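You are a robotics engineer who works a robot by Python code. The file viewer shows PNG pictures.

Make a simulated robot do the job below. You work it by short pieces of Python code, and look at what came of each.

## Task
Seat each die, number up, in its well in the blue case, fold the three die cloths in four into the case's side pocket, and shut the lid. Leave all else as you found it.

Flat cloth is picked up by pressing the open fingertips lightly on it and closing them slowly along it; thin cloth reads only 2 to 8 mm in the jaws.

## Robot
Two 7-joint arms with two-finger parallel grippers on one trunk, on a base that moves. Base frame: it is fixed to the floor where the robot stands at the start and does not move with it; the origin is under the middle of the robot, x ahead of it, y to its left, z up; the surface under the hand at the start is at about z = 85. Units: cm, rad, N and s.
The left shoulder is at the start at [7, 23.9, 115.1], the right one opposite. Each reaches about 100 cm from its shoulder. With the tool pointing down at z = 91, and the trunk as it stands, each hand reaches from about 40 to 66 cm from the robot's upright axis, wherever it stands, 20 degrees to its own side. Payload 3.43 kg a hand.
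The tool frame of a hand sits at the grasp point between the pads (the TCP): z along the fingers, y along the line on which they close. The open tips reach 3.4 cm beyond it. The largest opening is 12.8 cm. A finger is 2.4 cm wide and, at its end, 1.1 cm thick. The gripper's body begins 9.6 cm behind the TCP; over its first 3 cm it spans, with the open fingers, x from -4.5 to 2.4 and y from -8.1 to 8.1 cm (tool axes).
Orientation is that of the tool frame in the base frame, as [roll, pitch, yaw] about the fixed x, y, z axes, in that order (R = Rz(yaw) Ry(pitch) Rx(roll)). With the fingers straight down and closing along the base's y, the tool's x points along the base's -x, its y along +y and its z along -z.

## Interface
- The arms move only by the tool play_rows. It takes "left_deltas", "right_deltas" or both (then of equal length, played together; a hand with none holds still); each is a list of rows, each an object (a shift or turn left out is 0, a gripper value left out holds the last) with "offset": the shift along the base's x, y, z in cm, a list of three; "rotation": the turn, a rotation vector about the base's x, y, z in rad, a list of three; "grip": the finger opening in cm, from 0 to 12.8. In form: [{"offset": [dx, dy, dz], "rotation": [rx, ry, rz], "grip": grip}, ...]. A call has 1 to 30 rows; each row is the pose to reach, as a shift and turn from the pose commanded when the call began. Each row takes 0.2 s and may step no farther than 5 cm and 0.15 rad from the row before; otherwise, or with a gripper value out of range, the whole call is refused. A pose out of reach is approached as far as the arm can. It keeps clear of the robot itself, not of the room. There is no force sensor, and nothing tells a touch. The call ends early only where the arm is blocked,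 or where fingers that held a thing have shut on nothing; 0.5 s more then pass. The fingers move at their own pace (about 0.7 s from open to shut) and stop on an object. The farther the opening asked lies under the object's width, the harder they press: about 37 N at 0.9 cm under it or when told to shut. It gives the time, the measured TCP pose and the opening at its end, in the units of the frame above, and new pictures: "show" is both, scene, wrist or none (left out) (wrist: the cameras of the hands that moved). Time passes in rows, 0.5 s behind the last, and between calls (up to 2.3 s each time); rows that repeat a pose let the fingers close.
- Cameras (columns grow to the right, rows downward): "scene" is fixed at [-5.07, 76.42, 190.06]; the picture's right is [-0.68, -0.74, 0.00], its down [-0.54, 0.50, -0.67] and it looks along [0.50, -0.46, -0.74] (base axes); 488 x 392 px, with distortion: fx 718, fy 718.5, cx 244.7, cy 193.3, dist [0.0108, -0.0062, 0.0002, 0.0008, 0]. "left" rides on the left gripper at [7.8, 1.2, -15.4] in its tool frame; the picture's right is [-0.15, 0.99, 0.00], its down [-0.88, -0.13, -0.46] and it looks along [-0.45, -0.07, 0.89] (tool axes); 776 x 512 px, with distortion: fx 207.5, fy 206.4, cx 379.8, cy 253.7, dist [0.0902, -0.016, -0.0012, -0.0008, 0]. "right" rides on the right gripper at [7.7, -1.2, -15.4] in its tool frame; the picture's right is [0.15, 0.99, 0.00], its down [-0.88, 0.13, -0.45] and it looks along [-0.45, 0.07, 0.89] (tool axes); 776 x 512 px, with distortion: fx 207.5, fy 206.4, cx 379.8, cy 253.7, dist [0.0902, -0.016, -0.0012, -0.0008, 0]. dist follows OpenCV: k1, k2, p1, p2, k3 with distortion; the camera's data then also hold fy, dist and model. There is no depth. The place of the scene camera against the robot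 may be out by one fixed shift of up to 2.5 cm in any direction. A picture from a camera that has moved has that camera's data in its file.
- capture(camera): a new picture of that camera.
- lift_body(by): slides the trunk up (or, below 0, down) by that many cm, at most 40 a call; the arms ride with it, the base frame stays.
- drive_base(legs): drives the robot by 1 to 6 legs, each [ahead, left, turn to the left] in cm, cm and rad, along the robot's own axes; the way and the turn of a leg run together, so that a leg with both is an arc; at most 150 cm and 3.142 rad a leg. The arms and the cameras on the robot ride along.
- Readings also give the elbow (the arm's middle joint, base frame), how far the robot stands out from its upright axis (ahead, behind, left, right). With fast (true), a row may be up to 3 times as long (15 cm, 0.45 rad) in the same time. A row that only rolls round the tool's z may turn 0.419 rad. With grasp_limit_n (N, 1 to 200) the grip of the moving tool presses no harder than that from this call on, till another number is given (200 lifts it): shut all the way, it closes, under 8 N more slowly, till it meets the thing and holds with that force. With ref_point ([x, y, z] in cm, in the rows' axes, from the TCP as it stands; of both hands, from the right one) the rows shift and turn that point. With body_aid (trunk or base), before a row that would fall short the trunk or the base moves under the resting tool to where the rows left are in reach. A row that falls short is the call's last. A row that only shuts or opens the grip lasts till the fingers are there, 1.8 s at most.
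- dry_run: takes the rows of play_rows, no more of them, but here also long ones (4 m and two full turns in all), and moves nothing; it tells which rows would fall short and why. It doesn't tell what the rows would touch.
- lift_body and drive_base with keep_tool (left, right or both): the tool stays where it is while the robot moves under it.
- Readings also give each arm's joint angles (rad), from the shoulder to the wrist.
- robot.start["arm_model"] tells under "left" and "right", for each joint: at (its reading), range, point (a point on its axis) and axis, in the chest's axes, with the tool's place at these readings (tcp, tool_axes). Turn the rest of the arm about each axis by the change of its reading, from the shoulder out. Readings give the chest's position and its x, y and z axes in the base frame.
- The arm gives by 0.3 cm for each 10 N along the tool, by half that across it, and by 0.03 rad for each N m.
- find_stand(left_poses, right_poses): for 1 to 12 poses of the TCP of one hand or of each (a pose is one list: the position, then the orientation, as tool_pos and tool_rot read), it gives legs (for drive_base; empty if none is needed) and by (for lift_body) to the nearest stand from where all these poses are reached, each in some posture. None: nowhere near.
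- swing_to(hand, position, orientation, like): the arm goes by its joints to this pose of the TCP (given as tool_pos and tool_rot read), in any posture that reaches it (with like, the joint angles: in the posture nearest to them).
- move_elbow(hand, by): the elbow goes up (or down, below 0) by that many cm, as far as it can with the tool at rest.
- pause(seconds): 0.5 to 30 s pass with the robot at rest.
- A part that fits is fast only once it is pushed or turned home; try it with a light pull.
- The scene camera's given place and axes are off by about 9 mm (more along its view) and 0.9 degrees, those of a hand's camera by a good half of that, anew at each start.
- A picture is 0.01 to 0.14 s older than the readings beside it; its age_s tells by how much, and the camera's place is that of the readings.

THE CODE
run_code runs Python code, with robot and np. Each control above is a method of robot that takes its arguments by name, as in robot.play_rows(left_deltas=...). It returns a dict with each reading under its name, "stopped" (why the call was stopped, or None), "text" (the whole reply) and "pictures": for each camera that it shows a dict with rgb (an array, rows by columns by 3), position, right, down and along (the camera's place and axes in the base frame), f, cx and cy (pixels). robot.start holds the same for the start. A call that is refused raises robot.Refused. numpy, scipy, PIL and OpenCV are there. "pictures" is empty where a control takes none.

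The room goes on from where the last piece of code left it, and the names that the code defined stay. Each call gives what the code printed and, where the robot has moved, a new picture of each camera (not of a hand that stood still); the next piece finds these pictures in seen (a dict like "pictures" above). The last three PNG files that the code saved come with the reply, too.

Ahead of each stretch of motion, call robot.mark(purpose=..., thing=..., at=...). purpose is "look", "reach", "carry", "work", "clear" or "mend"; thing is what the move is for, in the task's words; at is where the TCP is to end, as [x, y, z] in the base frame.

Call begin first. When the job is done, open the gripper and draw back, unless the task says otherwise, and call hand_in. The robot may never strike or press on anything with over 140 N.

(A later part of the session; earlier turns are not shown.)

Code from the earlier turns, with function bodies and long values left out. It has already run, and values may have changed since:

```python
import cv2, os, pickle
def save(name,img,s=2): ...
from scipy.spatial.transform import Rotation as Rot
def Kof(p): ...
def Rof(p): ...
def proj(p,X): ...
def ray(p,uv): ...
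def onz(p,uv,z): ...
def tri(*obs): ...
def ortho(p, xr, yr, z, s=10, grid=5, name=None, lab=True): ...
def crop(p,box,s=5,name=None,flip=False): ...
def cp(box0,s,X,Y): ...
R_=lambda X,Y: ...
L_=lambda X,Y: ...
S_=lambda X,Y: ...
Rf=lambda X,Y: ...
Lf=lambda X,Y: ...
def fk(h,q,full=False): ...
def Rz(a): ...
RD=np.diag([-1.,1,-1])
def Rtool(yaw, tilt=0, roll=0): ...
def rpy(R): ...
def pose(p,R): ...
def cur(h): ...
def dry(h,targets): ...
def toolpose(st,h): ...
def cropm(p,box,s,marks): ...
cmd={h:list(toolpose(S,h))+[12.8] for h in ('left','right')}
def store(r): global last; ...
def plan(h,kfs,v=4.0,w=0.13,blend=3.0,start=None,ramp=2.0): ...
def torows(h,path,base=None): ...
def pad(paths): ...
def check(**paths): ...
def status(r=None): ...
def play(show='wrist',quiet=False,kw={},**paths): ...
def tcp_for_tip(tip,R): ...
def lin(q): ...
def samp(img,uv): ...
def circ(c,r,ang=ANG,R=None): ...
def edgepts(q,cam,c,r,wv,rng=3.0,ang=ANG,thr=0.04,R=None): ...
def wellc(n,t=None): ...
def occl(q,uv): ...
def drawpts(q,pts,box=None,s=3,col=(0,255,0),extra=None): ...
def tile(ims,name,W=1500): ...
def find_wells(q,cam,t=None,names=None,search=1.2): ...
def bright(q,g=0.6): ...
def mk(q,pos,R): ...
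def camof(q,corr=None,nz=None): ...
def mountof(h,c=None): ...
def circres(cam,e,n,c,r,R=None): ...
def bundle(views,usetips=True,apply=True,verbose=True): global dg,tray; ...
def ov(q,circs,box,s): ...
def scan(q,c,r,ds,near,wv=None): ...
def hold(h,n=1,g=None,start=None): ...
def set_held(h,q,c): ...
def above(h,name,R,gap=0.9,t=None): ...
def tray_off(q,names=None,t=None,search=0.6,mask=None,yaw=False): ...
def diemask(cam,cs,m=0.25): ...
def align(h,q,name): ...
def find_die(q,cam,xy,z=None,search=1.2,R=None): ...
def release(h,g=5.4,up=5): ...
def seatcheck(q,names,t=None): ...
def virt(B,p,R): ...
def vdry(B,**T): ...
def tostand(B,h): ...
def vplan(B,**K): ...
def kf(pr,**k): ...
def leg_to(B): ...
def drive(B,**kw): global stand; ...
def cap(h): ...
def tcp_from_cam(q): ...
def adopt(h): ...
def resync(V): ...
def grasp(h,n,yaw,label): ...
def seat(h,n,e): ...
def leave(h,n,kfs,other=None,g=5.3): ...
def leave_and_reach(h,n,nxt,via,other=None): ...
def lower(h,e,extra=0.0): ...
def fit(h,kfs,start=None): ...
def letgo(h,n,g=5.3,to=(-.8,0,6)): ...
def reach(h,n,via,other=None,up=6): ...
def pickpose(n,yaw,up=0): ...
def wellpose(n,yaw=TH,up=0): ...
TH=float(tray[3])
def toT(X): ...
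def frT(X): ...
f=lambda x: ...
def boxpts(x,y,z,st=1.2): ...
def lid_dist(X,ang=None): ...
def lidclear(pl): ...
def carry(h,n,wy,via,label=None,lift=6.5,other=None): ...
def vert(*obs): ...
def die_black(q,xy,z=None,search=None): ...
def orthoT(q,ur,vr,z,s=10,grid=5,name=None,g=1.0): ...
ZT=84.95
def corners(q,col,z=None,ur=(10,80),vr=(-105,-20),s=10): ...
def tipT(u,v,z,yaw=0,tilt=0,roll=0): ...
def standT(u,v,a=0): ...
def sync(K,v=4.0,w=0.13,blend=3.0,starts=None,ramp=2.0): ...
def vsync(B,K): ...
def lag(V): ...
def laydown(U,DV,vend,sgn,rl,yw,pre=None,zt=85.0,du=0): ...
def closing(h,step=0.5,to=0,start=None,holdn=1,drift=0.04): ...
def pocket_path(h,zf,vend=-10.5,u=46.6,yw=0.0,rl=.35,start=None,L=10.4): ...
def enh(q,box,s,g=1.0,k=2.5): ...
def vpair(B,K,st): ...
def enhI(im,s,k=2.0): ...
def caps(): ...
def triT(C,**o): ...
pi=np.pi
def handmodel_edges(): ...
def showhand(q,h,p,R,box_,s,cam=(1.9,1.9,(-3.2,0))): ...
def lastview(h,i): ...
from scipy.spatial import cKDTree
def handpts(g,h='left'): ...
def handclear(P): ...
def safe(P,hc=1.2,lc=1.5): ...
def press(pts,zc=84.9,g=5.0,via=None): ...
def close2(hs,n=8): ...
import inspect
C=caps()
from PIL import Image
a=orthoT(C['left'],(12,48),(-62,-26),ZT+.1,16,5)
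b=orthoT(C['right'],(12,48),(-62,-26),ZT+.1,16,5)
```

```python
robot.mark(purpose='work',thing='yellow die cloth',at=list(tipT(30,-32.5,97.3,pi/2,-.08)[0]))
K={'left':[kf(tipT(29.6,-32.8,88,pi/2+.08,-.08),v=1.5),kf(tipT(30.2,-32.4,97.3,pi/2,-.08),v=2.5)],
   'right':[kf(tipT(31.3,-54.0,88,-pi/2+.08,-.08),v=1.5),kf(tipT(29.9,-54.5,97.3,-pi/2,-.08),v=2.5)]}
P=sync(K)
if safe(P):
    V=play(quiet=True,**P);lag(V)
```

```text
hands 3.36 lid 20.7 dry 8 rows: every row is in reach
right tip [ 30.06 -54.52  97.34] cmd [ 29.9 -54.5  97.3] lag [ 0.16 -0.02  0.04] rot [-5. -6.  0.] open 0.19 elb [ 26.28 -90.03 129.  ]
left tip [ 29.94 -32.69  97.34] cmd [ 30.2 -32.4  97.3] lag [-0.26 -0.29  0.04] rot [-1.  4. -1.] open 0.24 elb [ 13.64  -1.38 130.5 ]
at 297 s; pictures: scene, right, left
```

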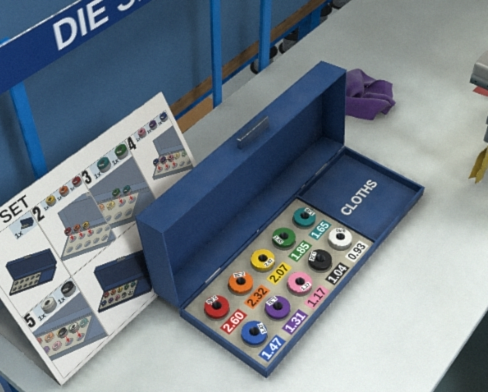

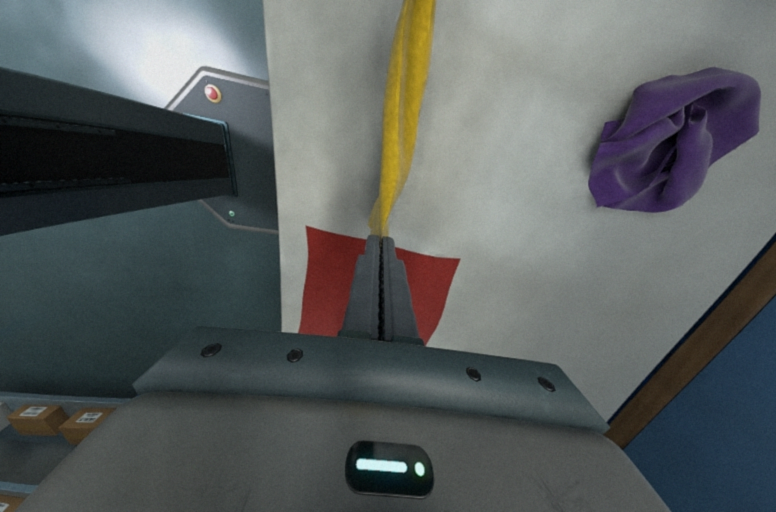

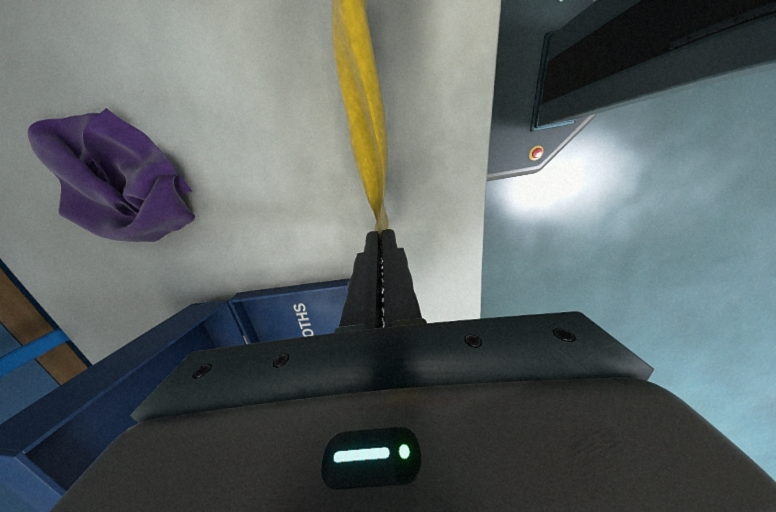

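```python
def laydown_u(Vv,DU,uend,rl=.35,zt=85.0,tl=-.08):
    YW={'left':pi/2,'right':-pi/2};SG={'left':1,'right':-1}
    T=lambda h,du,z,f:tipT(uend+du+DU[h],Vv[h],zt+z,YW[h],tl,SG[h]*rl*f)
    K={h:[kf(T(h,-13,10,.15),v=1.6),kf(T(h,-9,7,.4),v=1.6),kf(T(h,-2,1.6,.9),v=1.6),kf(T(h,0,.95,1),v=1.2)] for h in Vv}
    P=sync(K,blend=2)
    K2={h:[kf(T(h,1.2,1.3,1),g=2.5,v=.6),kf(T(h,4,1.9,.9),v=1.2),kf(T(h,5,7,.3),v=2)] for h in Vv}
    P2=sync(K2,starts={h:P[h][-1] for h in Vv},blend=1.5,ramp=1)
    return P,P2
P,P2=laydown_u({'left':-32.4,'right':-54.5},{'left':.15,'right':-.15},44)
PP={h:P[h]+P2[h] for h in P}
robot.mark(purpose='work',thing='yellow die cloth',at=list(P['left'][-1][0]))
if safe(PP):
    V=play(quiet=True,**PP);lag(V)
    a=orthoT(V['left'],(25,55),(-62,-26),ZT+.2,16,5);b=orthoT(V['right'],(25,55),(-62,-26),ZT+.2,16,5)
    tile([a,b],'a.png')
```

```text
hands 4.33 lid 4.4 dry 23 rows: every row is in reach
right tip [ 49.01 -54.56  92.05] cmd [ 48.85 -54.5   92.  ] lag [ 0.16 -0.06  0.05] rot [-2.  2.  0.] open 2.5 elb [ 29.39 -82.6  121.5 ]
left tip [ 48.86 -32.7   92.04] cmd [ 49.15 -32.4   92.  ] lag [-0.29 -0.3   0.04] rot [-1.  7.  2.] open 2.54 elb [ 23.95 -11.78 125.4 ]
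at 303 s; pictures: scene, right, left, a.png
```

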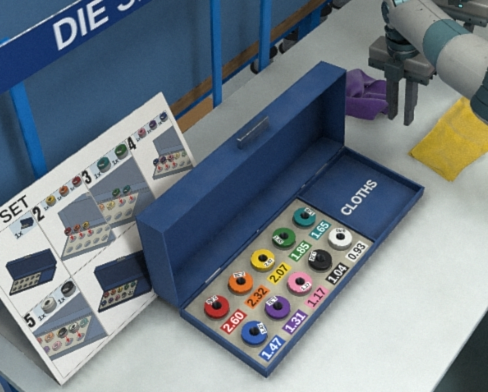

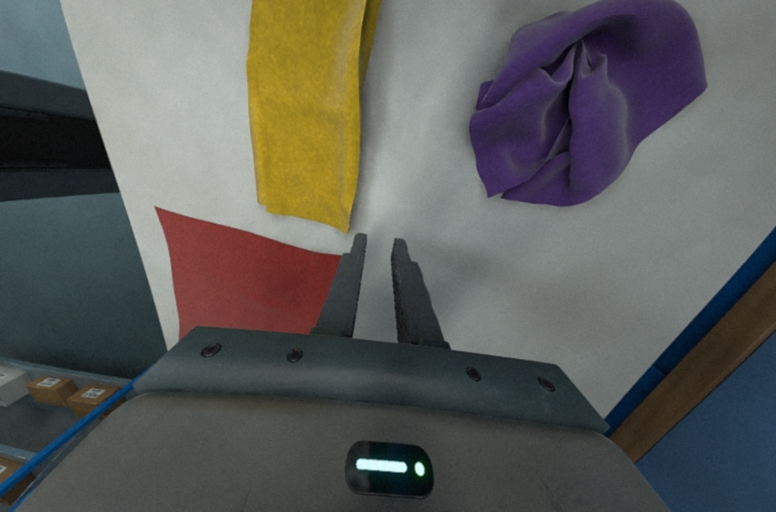

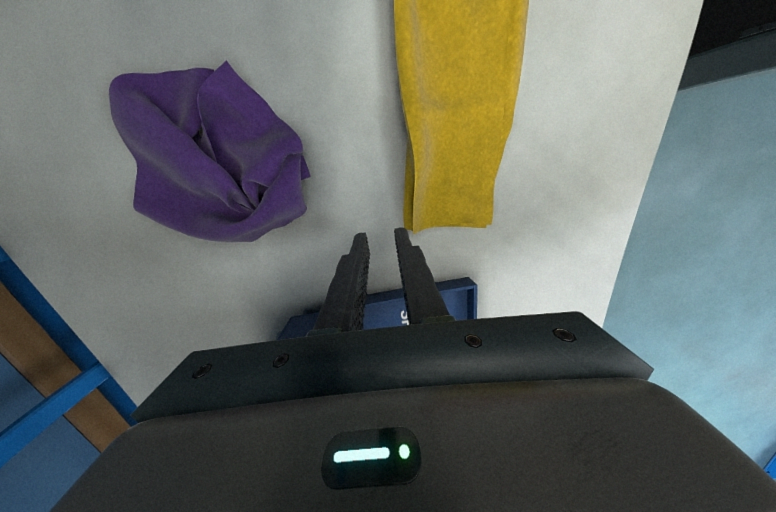

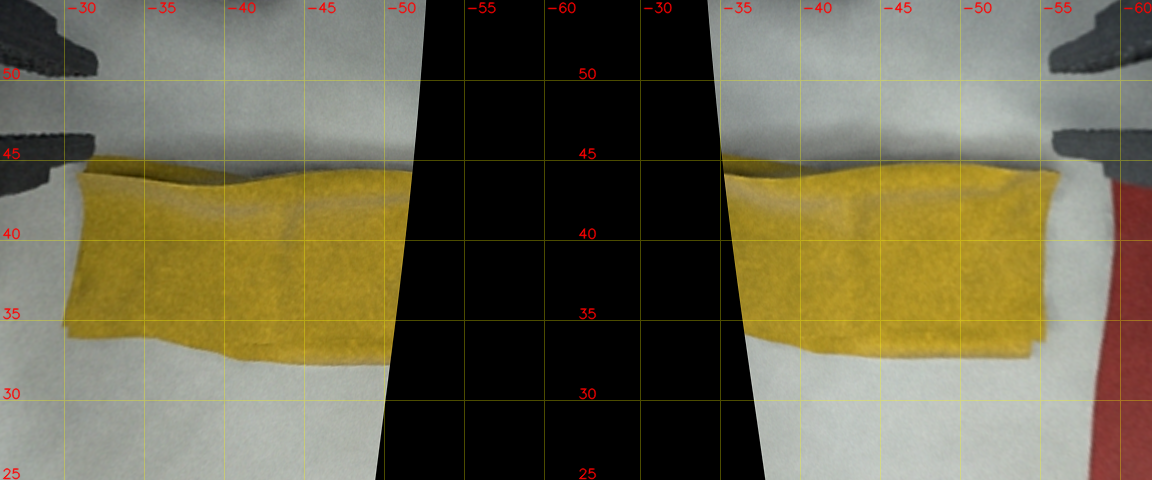

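```python
C=caps()
tile([crop(C['left'],(370,0,560,250),3),crop(C['right'],(220,0,410,250),3),crop(C['scene'],(395,85,488,195),4)],'a.png',1600)
```

```text
at 303 s; pictures: a.png
```

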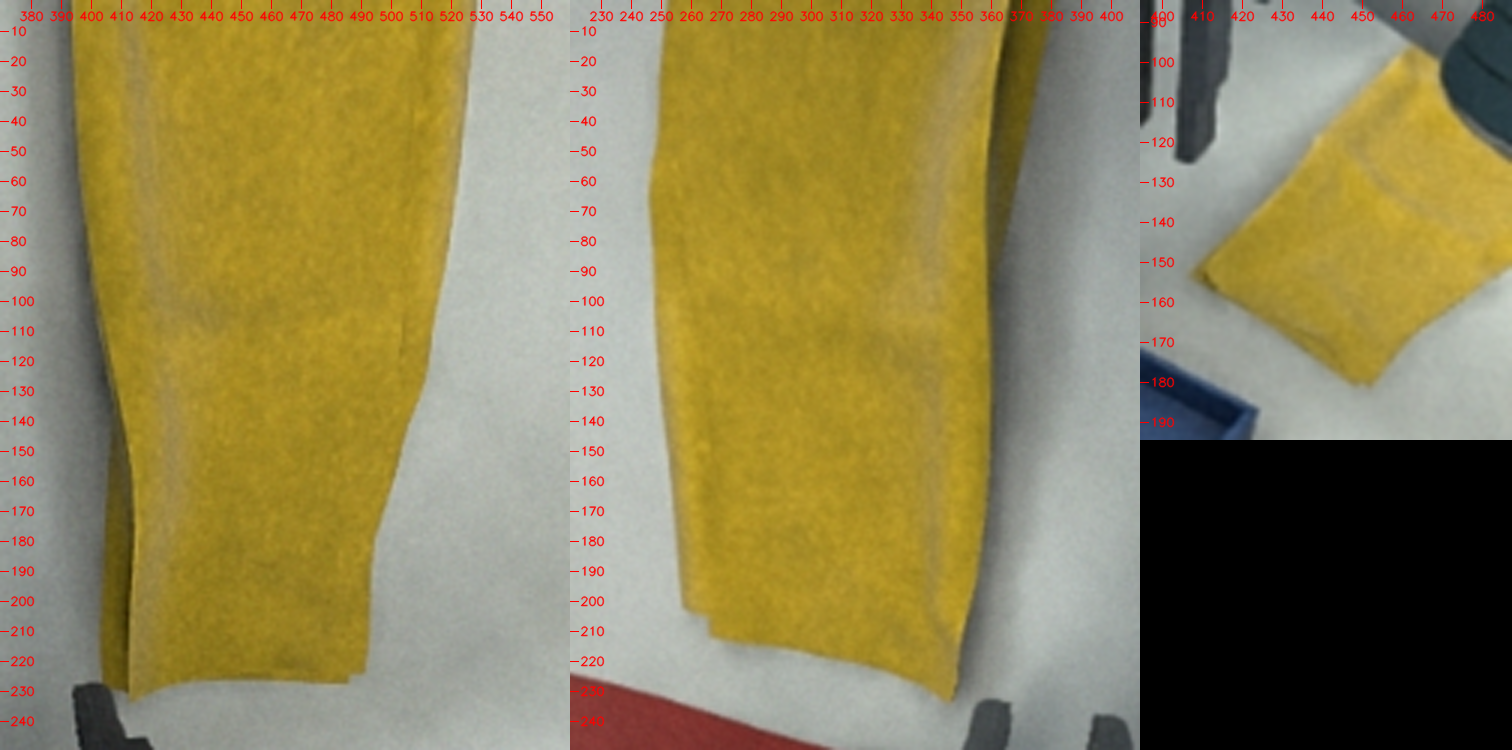

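```python
vc=-42.7
via={'left':[kf(tipT(49,-35,93,pi/4,-.1),g=4),kf(tipT(46,-41,91,0,-.1),g=5.5)],
     'right':[kf(tipT(39,-52,93,-pi/4,.1),g=4),kf(tipT(35,-44.5,91,0,.27),g=5.5)]}
for uf,un,tf,tn in [(43.7,35.2,-.1,.27),(43.5,35.2,-.12,.3),(43.3,35.2,-.15,.3)]:
    P=press({'left':(uf,vc+.2,0,tf),'right':(un,vc,0,tn)},zc=85.0,g=5.5,via=via)
    print(uf,un,tf,tn,safe(P))
```

```text
hands 0.21 lid 6.2 dry 19 rows: every row is in reach
43.7 35.2 -0.1 0.27 False
hands 0.21 lid 6.2 dry 19 rows: every row is in reach
43.5 35.2 -0.12 0.3 False
hands 0.21 lid 6.2 dry 19 rows: every row is in reach
43.3 35.2 -0.15 0.3 False
at 303 s; pictures: scene
```

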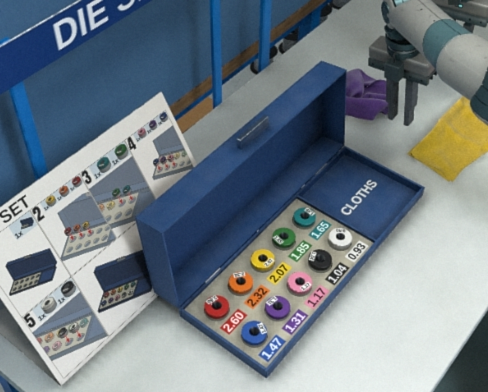

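```python
def hcl(P):
    P,_=pad(P)
    return np.round([cKDTree(handpts(g)@R.T+p).query(handpts(g2)@R2.T+p2)[0].min() for (p,R,g),(p2,R2,g2) in zip(P['left'],P['right'])],1)
print(hcl(P))
for uf,un,tf,tn in [(43.7,35.2,-.1,.27),(43.5,35.2,-.12,.3),(43.3,35.2,-.15,.3),(43.3,35.2,-.2,.3),(43.3,35.2,-.1,.35)]:
    print(uf,un,tf,tn,hcl({'left':[tipT(uf,vc,85,0,tf)+(5.5,)],'right':[tipT(un,vc,85,0,tn)+(5.5,)]}))
```

```text
[4.1 2.9 2.1 2.1 3.4 2.  1.8 1.2 0.5 0.2 0.8 2.2 2.6 2.6 1.9 1.9 1.9 1.9 1.9]
43.7 35.2 -0.1 0.27 [0.7]
43.5 35.2 -0.12 0.3 [1.5]
43.3 35.2 -0.15 0.3 [1.9]
43.3 35.2 -0.2 0.3 [2.9]
43.3 35.2 -0.1 0.35 [1.8]
at 303 s; pictures: none, as the robot has not moved
```

```python
def enh(im,k=3):
    g=im.astype(np.float32);m=cv2.GaussianBlur(g,(0,0),25);g=cv2.GaussianBlur(g,(0,0),3)
    return np.clip(m+(g-m)*k,0,255).astype(np.uint8)
a=orthoT(C['left'],(30,47),(-51,-35),ZT+.35,40,0);b=orthoT(C['right'],(30,47),(-51,-35),ZT+.35,40,0)
o=[]
for im in(a,b):
    im=enh(im,2.5)
    for u in range(31,47):
        r=int((47-u)*40);cv2.line(im,(300,r),(320,r),(255,0,0),1);cv2.putText(im,str(u),(275,r+4),0,.45,(255,0,0),1)
    o.append(im)
tile(o,'a.png')
```

```text
at 303 s; pictures: a.png
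```

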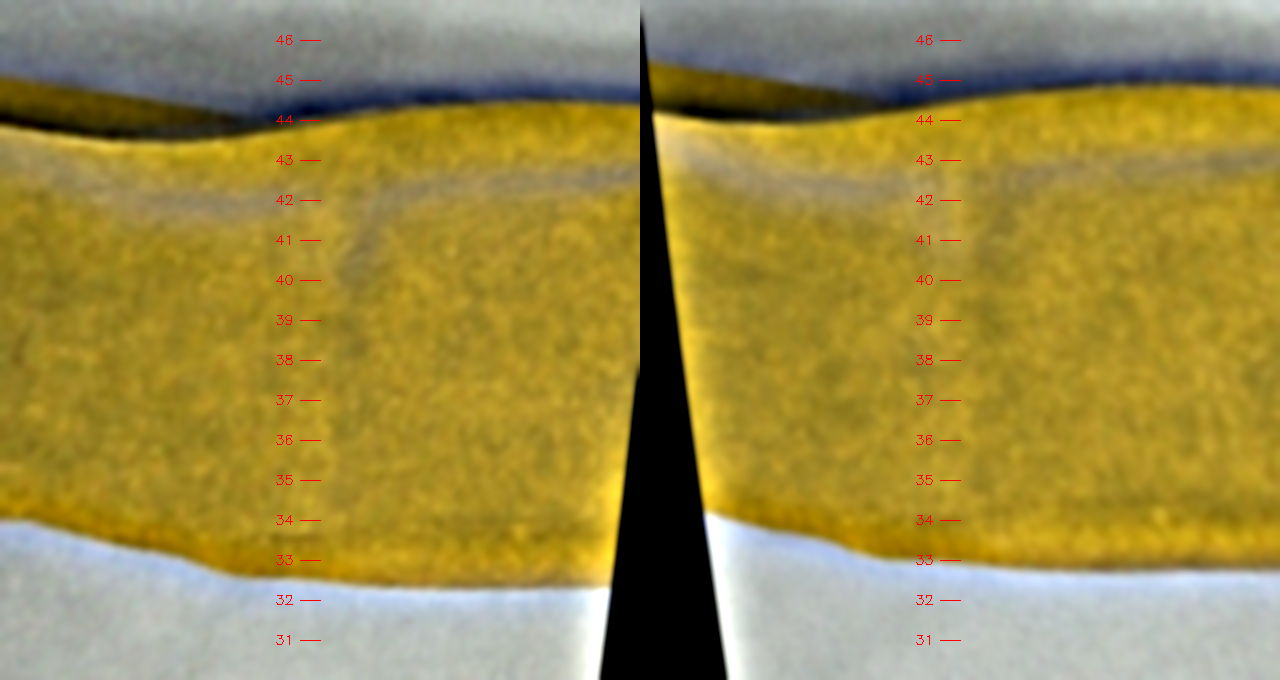

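```python
vc=-42.7
via={'left':[kf(tipT(49,-33.5,93,pi/3,-.05),g=3.5),kf(tipT(46.5,-39.5,91.5,.15,0),g=5.5)],
     'right':[kf(tipT(40,-54,93,-pi/3,.15),g=3.5),kf(tipT(35.5,-46,91.5,-.15,.5),g=5.5)]}
for uf,un,tf,tn in [(42.9,36,.03,.55),(42.9,36,.0,.55)]:
    P=press({'left':(uf,vc+.1,0,tf),'right':(un,vc,0,tn)},zc=85.0,g=5.5,via=via)
    print(uf,un,tf,tn,hcl(P),safe(P))
```

```text
hands 0.75 lid 6.2 dry 19 rows: every row is in reach
42.9 36 0.03 0.55 [4.1 3.  2.  2.6 3.1 2.  1.5 1.1 0.8 0.9 1.8 3.4 4.3 2.3 1.5 1.2 1.2 1.2 1.2] False
hands 0.75 lid 6.2 dry 19 rows: every row is in reach
42.9 36 0.0 0.55 [4.1 3.  2.  2.6 3.1 2.  1.5 1.1 0.7 0.9 1.8 3.4 4.3 2.8 2.1 1.8 1.8 1.8 1.8] False
at 303 s; pictures: scene
```

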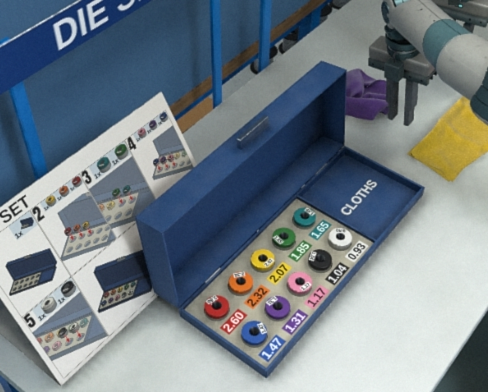

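```python
via={'left':[kf(tipT(49.5,-33.5,93,pi/3,-.05),g=3.5),kf(tipT(47.5,-39.5,91.5,.15,-.03),g=5.5)],
     'right':[kf(tipT(38,-54,93,-pi/3,.2),g=3.5),kf(tipT(34.5,-46,91.5,-.15,.55),g=5.5)]}
P=press({'left':(42.9,vc+.1,0,0),'right':(36,vc,0,.55)},zc=85.05,g=5.5,via=via)
print(hcl(P))
robot.mark(purpose='reach',thing='yellow die cloth',at=list(P['left'][-1][0]))
if safe(P):
    V=play(quiet=True,**P);lag(V)
```

```text
[4.1 2.9 2.  3.4 4.1 3.  2.9 3.2 2.8 3.1 4.1 5.6 7.  6.3 3.1 2.  1.8 1.8 1.8 1.8]
hands 1.77 lid 6.1 dry 20 rows: every row is in reach
right tip [ 35.94 -42.76  85.74] cmd [ 36.   -42.7   85.71] lag [-0.06 -0.06  0.03] rot [ 1. -3.  6.] open 5.5 elb [ 28.12 -71.91 125.1 ]
left tip [ 42.86 -42.75  85.23] cmd [ 42.9  -42.6   85.05] lag [-0.04 -0.15  0.18] rot [-0.  0.  4.] open 5.33 elb [ 26.16 -14.63 121.7 ]
at 308 s; pictures: scene, right, left
```

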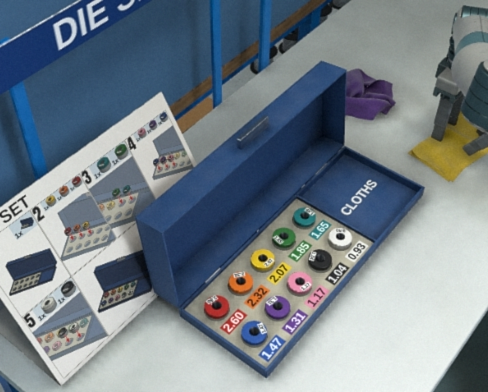

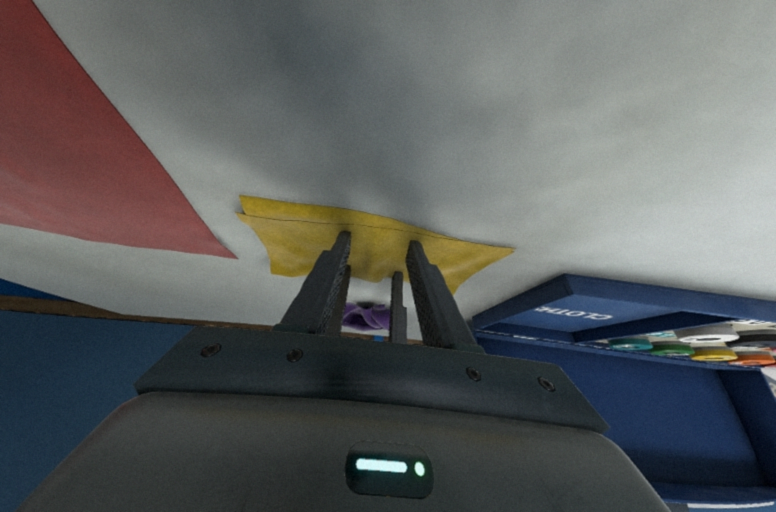

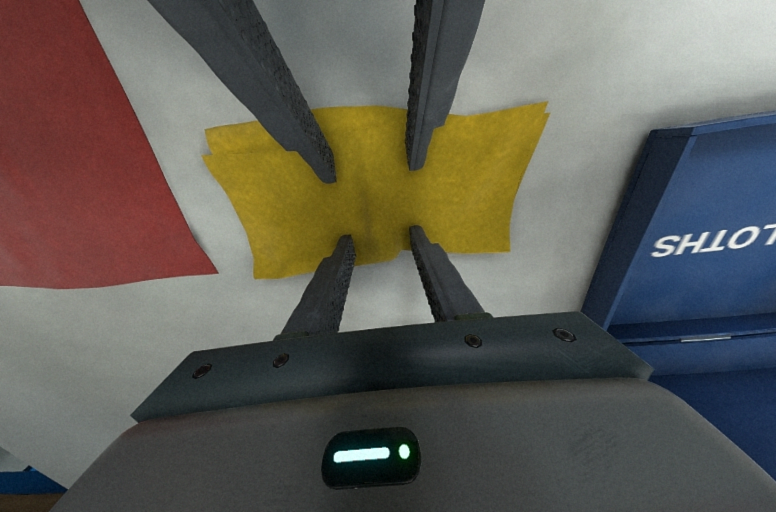

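```python
robot.mark(purpose='reach',thing='yellow die cloth',at=list(tipT(36.1,vc,85.43,0,.55)[0]))
P={'right':plan('right',[kf(tipT(36.1,vc,85.43,0,.55),v=.3)],ramp=0)}
V=play(quiet=True,**P);lag(V)
C=caps()
tile([crop(C['right'],(320,200,450,290),6),crop(C['left'],(300,90,450,280),4)],'a.png')
```

```text
right tip [ 35.97 -42.75  85.71] cmd [ 36.1  -42.7   85.43] lag [-0.13 -0.05  0.28] rot [ 2. -4.  5.] open 5.5 elb [ 28.12 -71.91 125.  ]
at 308 s; pictures: scene, a.png
```

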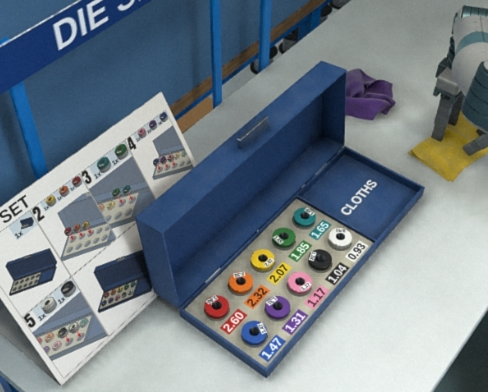

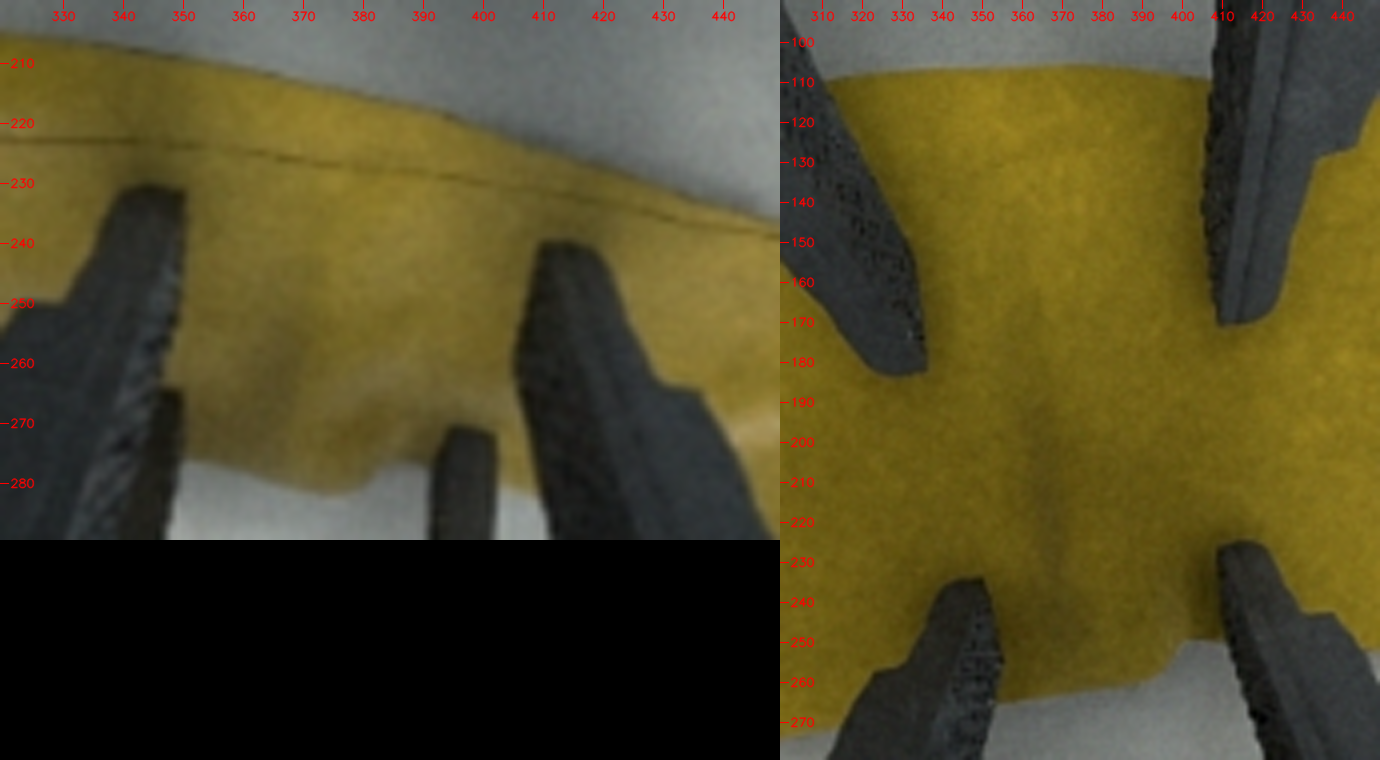

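```python
def closeh(hs,n=7,d=(1,0,0),drift=.06,dz=0):
    dv=frT(np.array(d,float))*drift;out={}
    for h in hs:
        p,R,g=cmd[h];gs=list(np.linspace(g,0,n+1)[1:])+[0]
        out[h]=[(p+(dv+[0,0,dz/n])*(min(i,n-1)+1),R.copy(),float(x)) for i,x in enumerate(gs)]
    return out
robot.mark(purpose='work',thing='yellow die cloth',at=list(cmd['left'][0]))
V=play(quiet=True,**closeh(('left','right')));lag(V)
tile([crop(V['right'],(320,190,450,290),6),crop(V['left'],(300,90,450,280),4)],'a.png')
```

```text
right tip [ 36.36 -42.73  85.72] cmd [ 36.52 -42.7   85.43] lag [-0.16 -0.03  0.29] rot [ 2. -6.  5.] open 0.29 elb [ 28.22 -71.92 124.9 ]
left tip [ 43.13 -42.79  85.23] cmd [ 43.32 -42.6   85.05] lag [-0.19 -0.19  0.18] rot [ 2.  1. -2.] open 0.24 elb [ 26.33 -14.85 121.6 ]
at 310 s; pictures: scene, right, left, a.png
```

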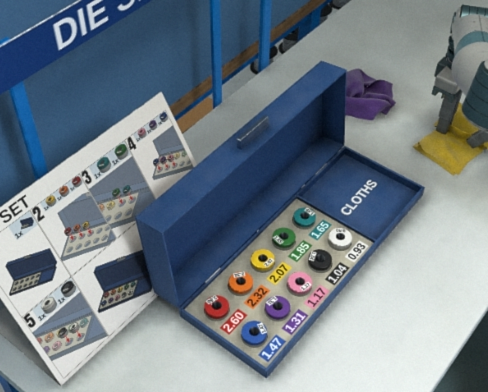

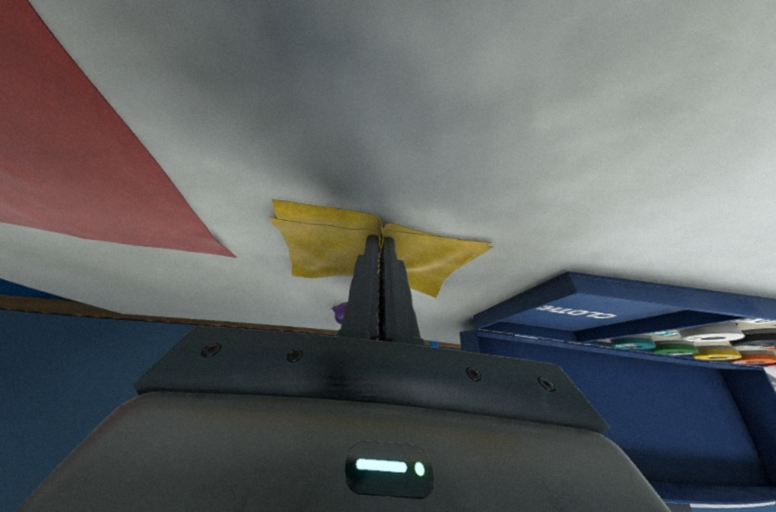

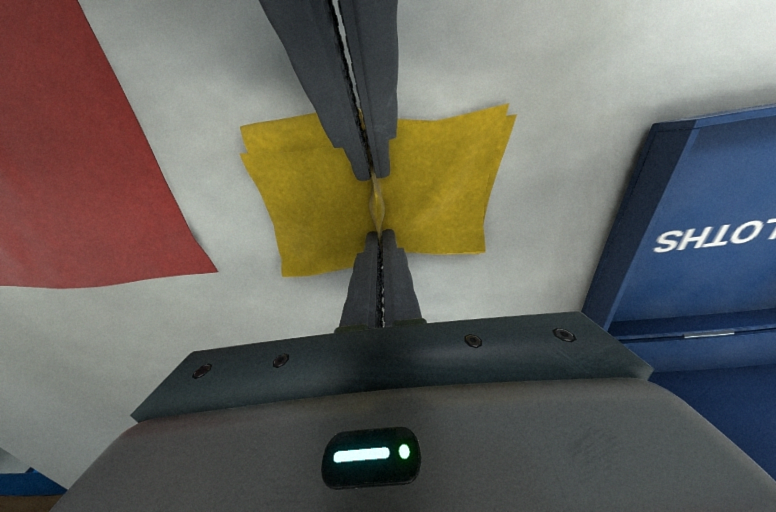

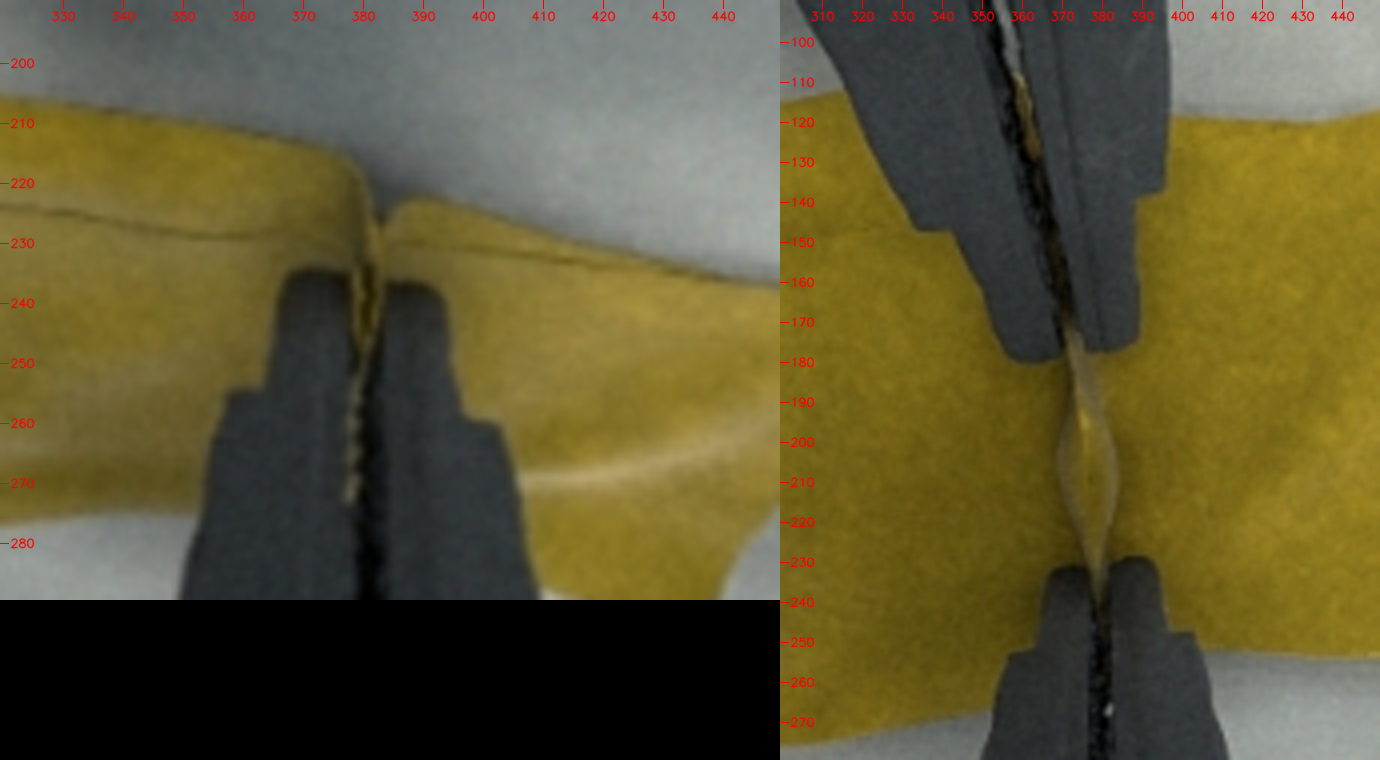

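```python
def tipW(u,v,z,tilt=0,roll=0,yaw=0):
    R=Rz(TH+yaw)@Rot.from_rotvec([roll,0,0]).as_matrix()@Rot.from_rotvec([0,-tilt,0]).as_matrix()@RD
    return tcp_for_tip(frT([u,v,z]),R),R
TL={'left':0,'right':.55};DZ={'left':0,'right':.4};DVh={'left':.12,'right':0}
def pocketK(U,zf,vend=-18.2,rl=.35):
    T=lambda h,dv,z,f:tipW(U[h],vend+dv+DVh[h],zf+z+DZ[h],TL[h],rl*f)
    K={h:[kf(T(h,11.7,10,.15),v=1.5),kf(T(h,8,7,.4),v=1.5),kf(T(h,2,1.8,.9),v=1.5),kf(T(h,0,1.05,1),v=1.2)] for h in U}
    K2={h:[kf(T(h,-.9,1.35,1),g=2.3,v=.6),kf(T(h,-3.2,3.3,1),v=1.2),kf(T(h,-4.5,9,.3),v=2)] for h in U}
    return K,K2
UP={'left':50.1,'right':43.3}
K,K2=pocketK(UP,85.65)
for B in [(-19.7,-27.5),(-17,-27.5)]:
    print(B);vsync(standT(*B),{h:[kf(tipW(UP[h],-4.7,100,TL[h]))]+K[h]+K2[h] for h in K})
Kl={'left':[kf(tipW(43.2,-42.6,88,0),v=1.2),kf(tipW(44,-42,96.5,0),v=2.2),kf(tipW(50.1,-32.9,100,0),v=2.2)],
    'right':[kf(tipW(36.3,-42.7,88.4,.55),v=1.2),kf(tipW(37.1,-42.1,96.9,.55),v=2.2),kf(tipW(43.2,-33,100.4,.55),v=2.2)]}
P=sync(Kl);print(safe(P))
```

```text
(-19.7, -27.5)
dry 27 rows: every row is in reach
(-17, -27.5)
dry 27 rows: every row is in reach
hands 1.89 lid 8.9 dry 14 rows: every row is in reach
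True
at 310 s; pictures: scene
```

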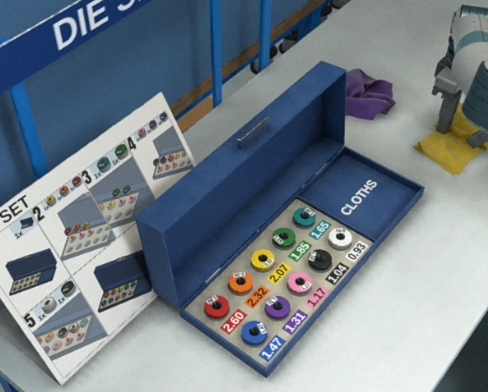

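```python
Kl={'left':[kf(tipW(43.2,-42.6,88,0),v=1.2),kf(tipW(44,-42,96.5,0),v=2.2),kf(tipW(47.1,-32.9,100,0),v=2.2)],
    'right':[kf(tipW(36.3,-42.7,88.4,.55),v=1.2),kf(tipW(37.1,-42.1,96.9,.55),v=2.2),kf(tipW(40.2,-33,100.4,.55),v=2.2)]}
P=sync(Kl)
robot.mark(purpose='work',thing='yellow die cloth',at=list(P['left'][-1][0]))
if safe(P):
    V=play(quiet=True,**P);lag(V)
```

```text
hands 1.89 lid 11.1 dry 13 rows: every row is in reach
right tip [ 40.18 -33.07 100.3 ] cmd [ 40.2 -33.  100.4] lag [-0.02 -0.07 -0.1 ] rot [ 2. -2.  6.] open 0.29 elb [ 24.5  -66.23 131.5 ]
left tip [ 47.02 -33.06 100.04] cmd [ 47.1 -32.9 100. ] lag [-0.08 -0.16  0.04] rot [ 2.  0. -2.] open 0.24 elb [ 21.99  -9.98 128.1 ]
at 314 s; pictures: scene, right, left
```

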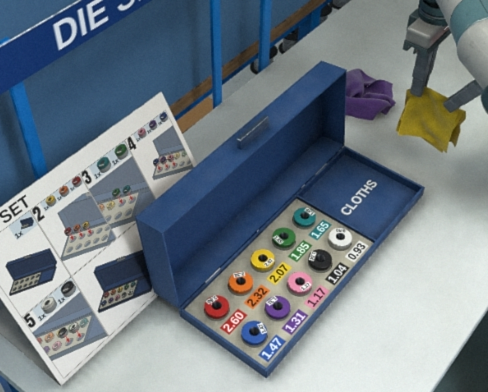

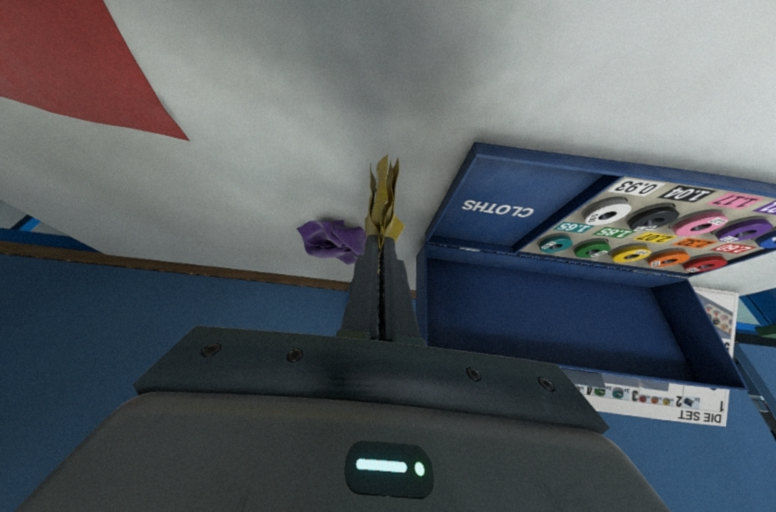

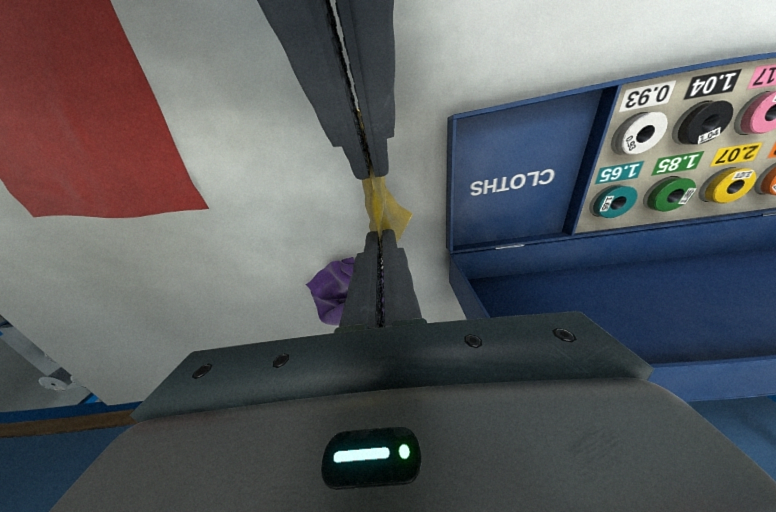

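```python
C=caps()
tile([crop(C['right'],(350,140,420,260),6),crop(C['left'],(340,160,430,260),6),crop(C['scene'],(385,70,480,165),6)],'a.png',1600)
```

```text
at 314 s; pictures: a.png
```

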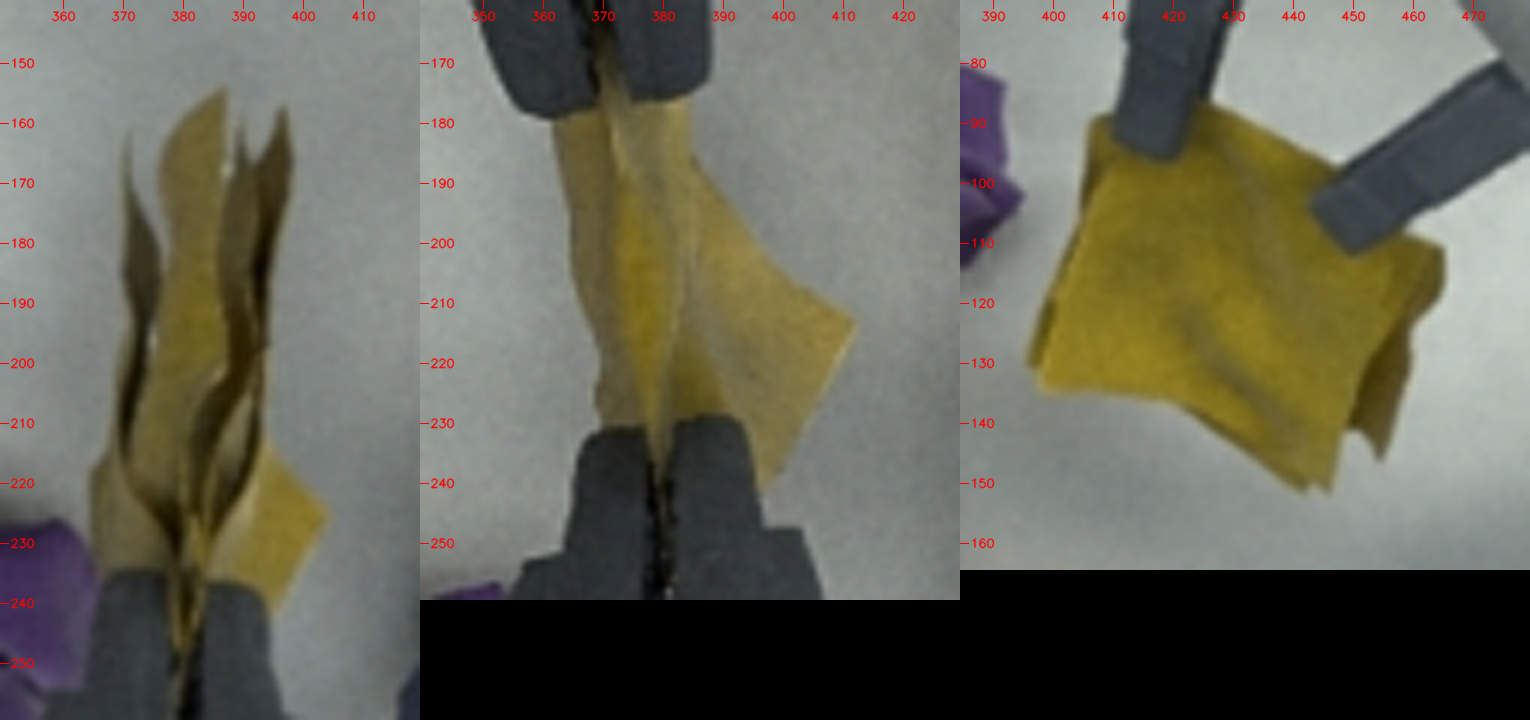

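```python
robot.mark(purpose='carry',thing='yellow die cloth',at=list(tipW(50.1,-18.2,86.7,0,.35)[0]))
drive(standT(-19.7,-27.5))
V={h:cap(h) for h in('left','right')};resync(V);lag(V)
```

```text
left [ 47.39   2.25 103.36] err [ 0.16 -0.24 -0.04] [-0. -0. -1.] open 0.24 q [ 1.96  0.6  -1.87  1.51 -1.26  1.52 -2.29] elb [19.3, 21.4, 128.1]
right [ 38.77   1.03 103.25] err [ 0.12 -0.13 -0.05] [ 1. -3.  6.] open 0.29 q [ 2.   -0.24 -1.8   1.5  -1.68  1.36 -1.37] elb [29.7, -33.9, 131.5]
t 317.0 base [-15.68, -29.67, 0.14] chest [-15.17, -29.31, 115.02] stopped None
left [ 47.33   2.19 103.37] [ 47.39   2.25 103.36]
right [ 38.79   0.82 103.22] [ 38.77   1.03 103.25]
left tip [47.15 -4.66 99.97] cmd [47.15 -4.66 99.97] lag [0. 0. 0.] rot [0. 0. 0.] open 0.24 elb [ 22.19  18.39 128.1 ]
right tip [ 40.28  -4.77 100.33] cmd [ 40.28  -4.77 100.33] lag [0. 0. 0.] rot [0. 0. 0.] open 0.29 elb [ 24.5  -37.83 131.5 ]
at 319 s; pictures: scene, right, left
```

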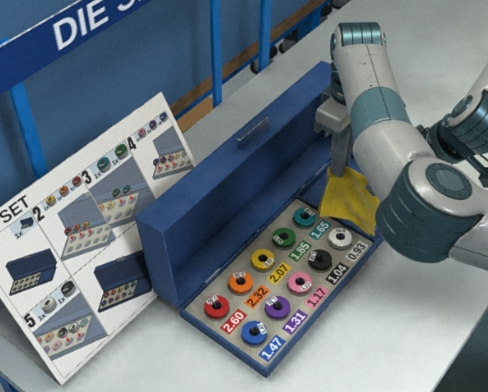

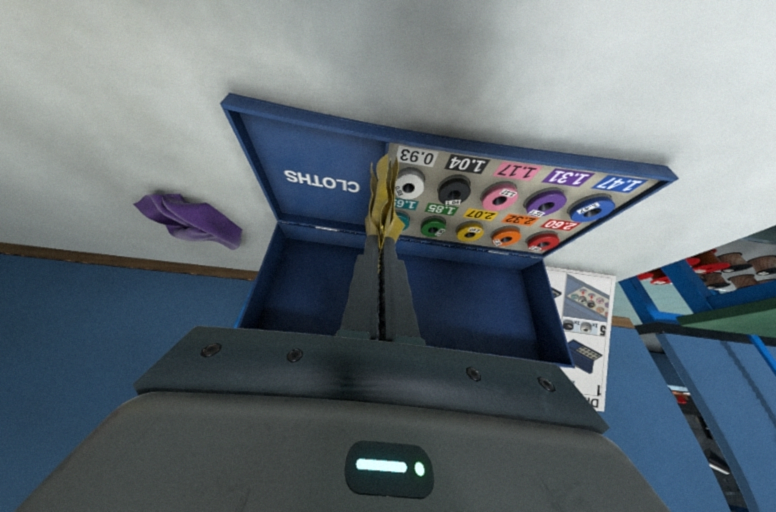

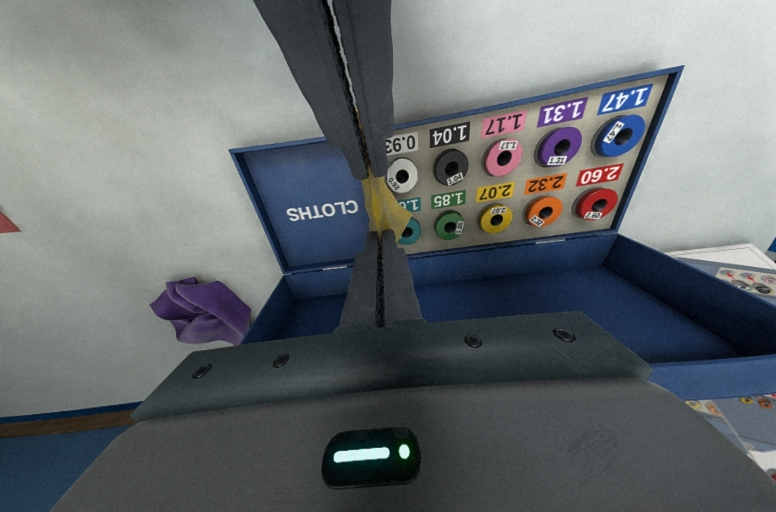

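```python
K,K2=pocketK(UP,85.65)
K={h:[kf(tipW(UP[h],-6.2+DVh[h],98.3+DZ[h],TL[h]),v=1.8)]+K[h] for h in K}
P=sync(K,blend=2);P2=sync(K2,starts={h:P[h][-1] for h in P},blend=1.2,ramp=1)
robot.mark(purpose='carry',thing='yellow die cloth',at=list(P['left'][-1][0]))
if safe({h:P[h]+P2[h] for h in P}):
    V=play(quiet=True,**P);lag(V)
    tile([orthoT(V['left'],(34,58),(-26,-2),85.9,25,0),orthoT(V['right'],(34,58),(-26,-2),85.9,25,0)],'a.png')
```

```text
hands 1.87 lid 2.8 dry 26 rows: every row is in reach
right tip [ 43.28 -18.14  87.16] cmd [ 43.3 -18.2  87.1] lag [-0.02  0.06  0.06] rot [ 1. -4. -3.] open 0.29 elb [ 29.21 -57.52 121.2 ]
left tip [ 50.1  -18.27  86.82] cmd [ 50.1  -18.08  86.7 ] lag [-0.   -0.19  0.12] rot [-2.  1. -0.] open 0.26 elb [ 29.76  -1.71 121.9 ]
at 323 s; pictures: scene, right, left, a.png
```

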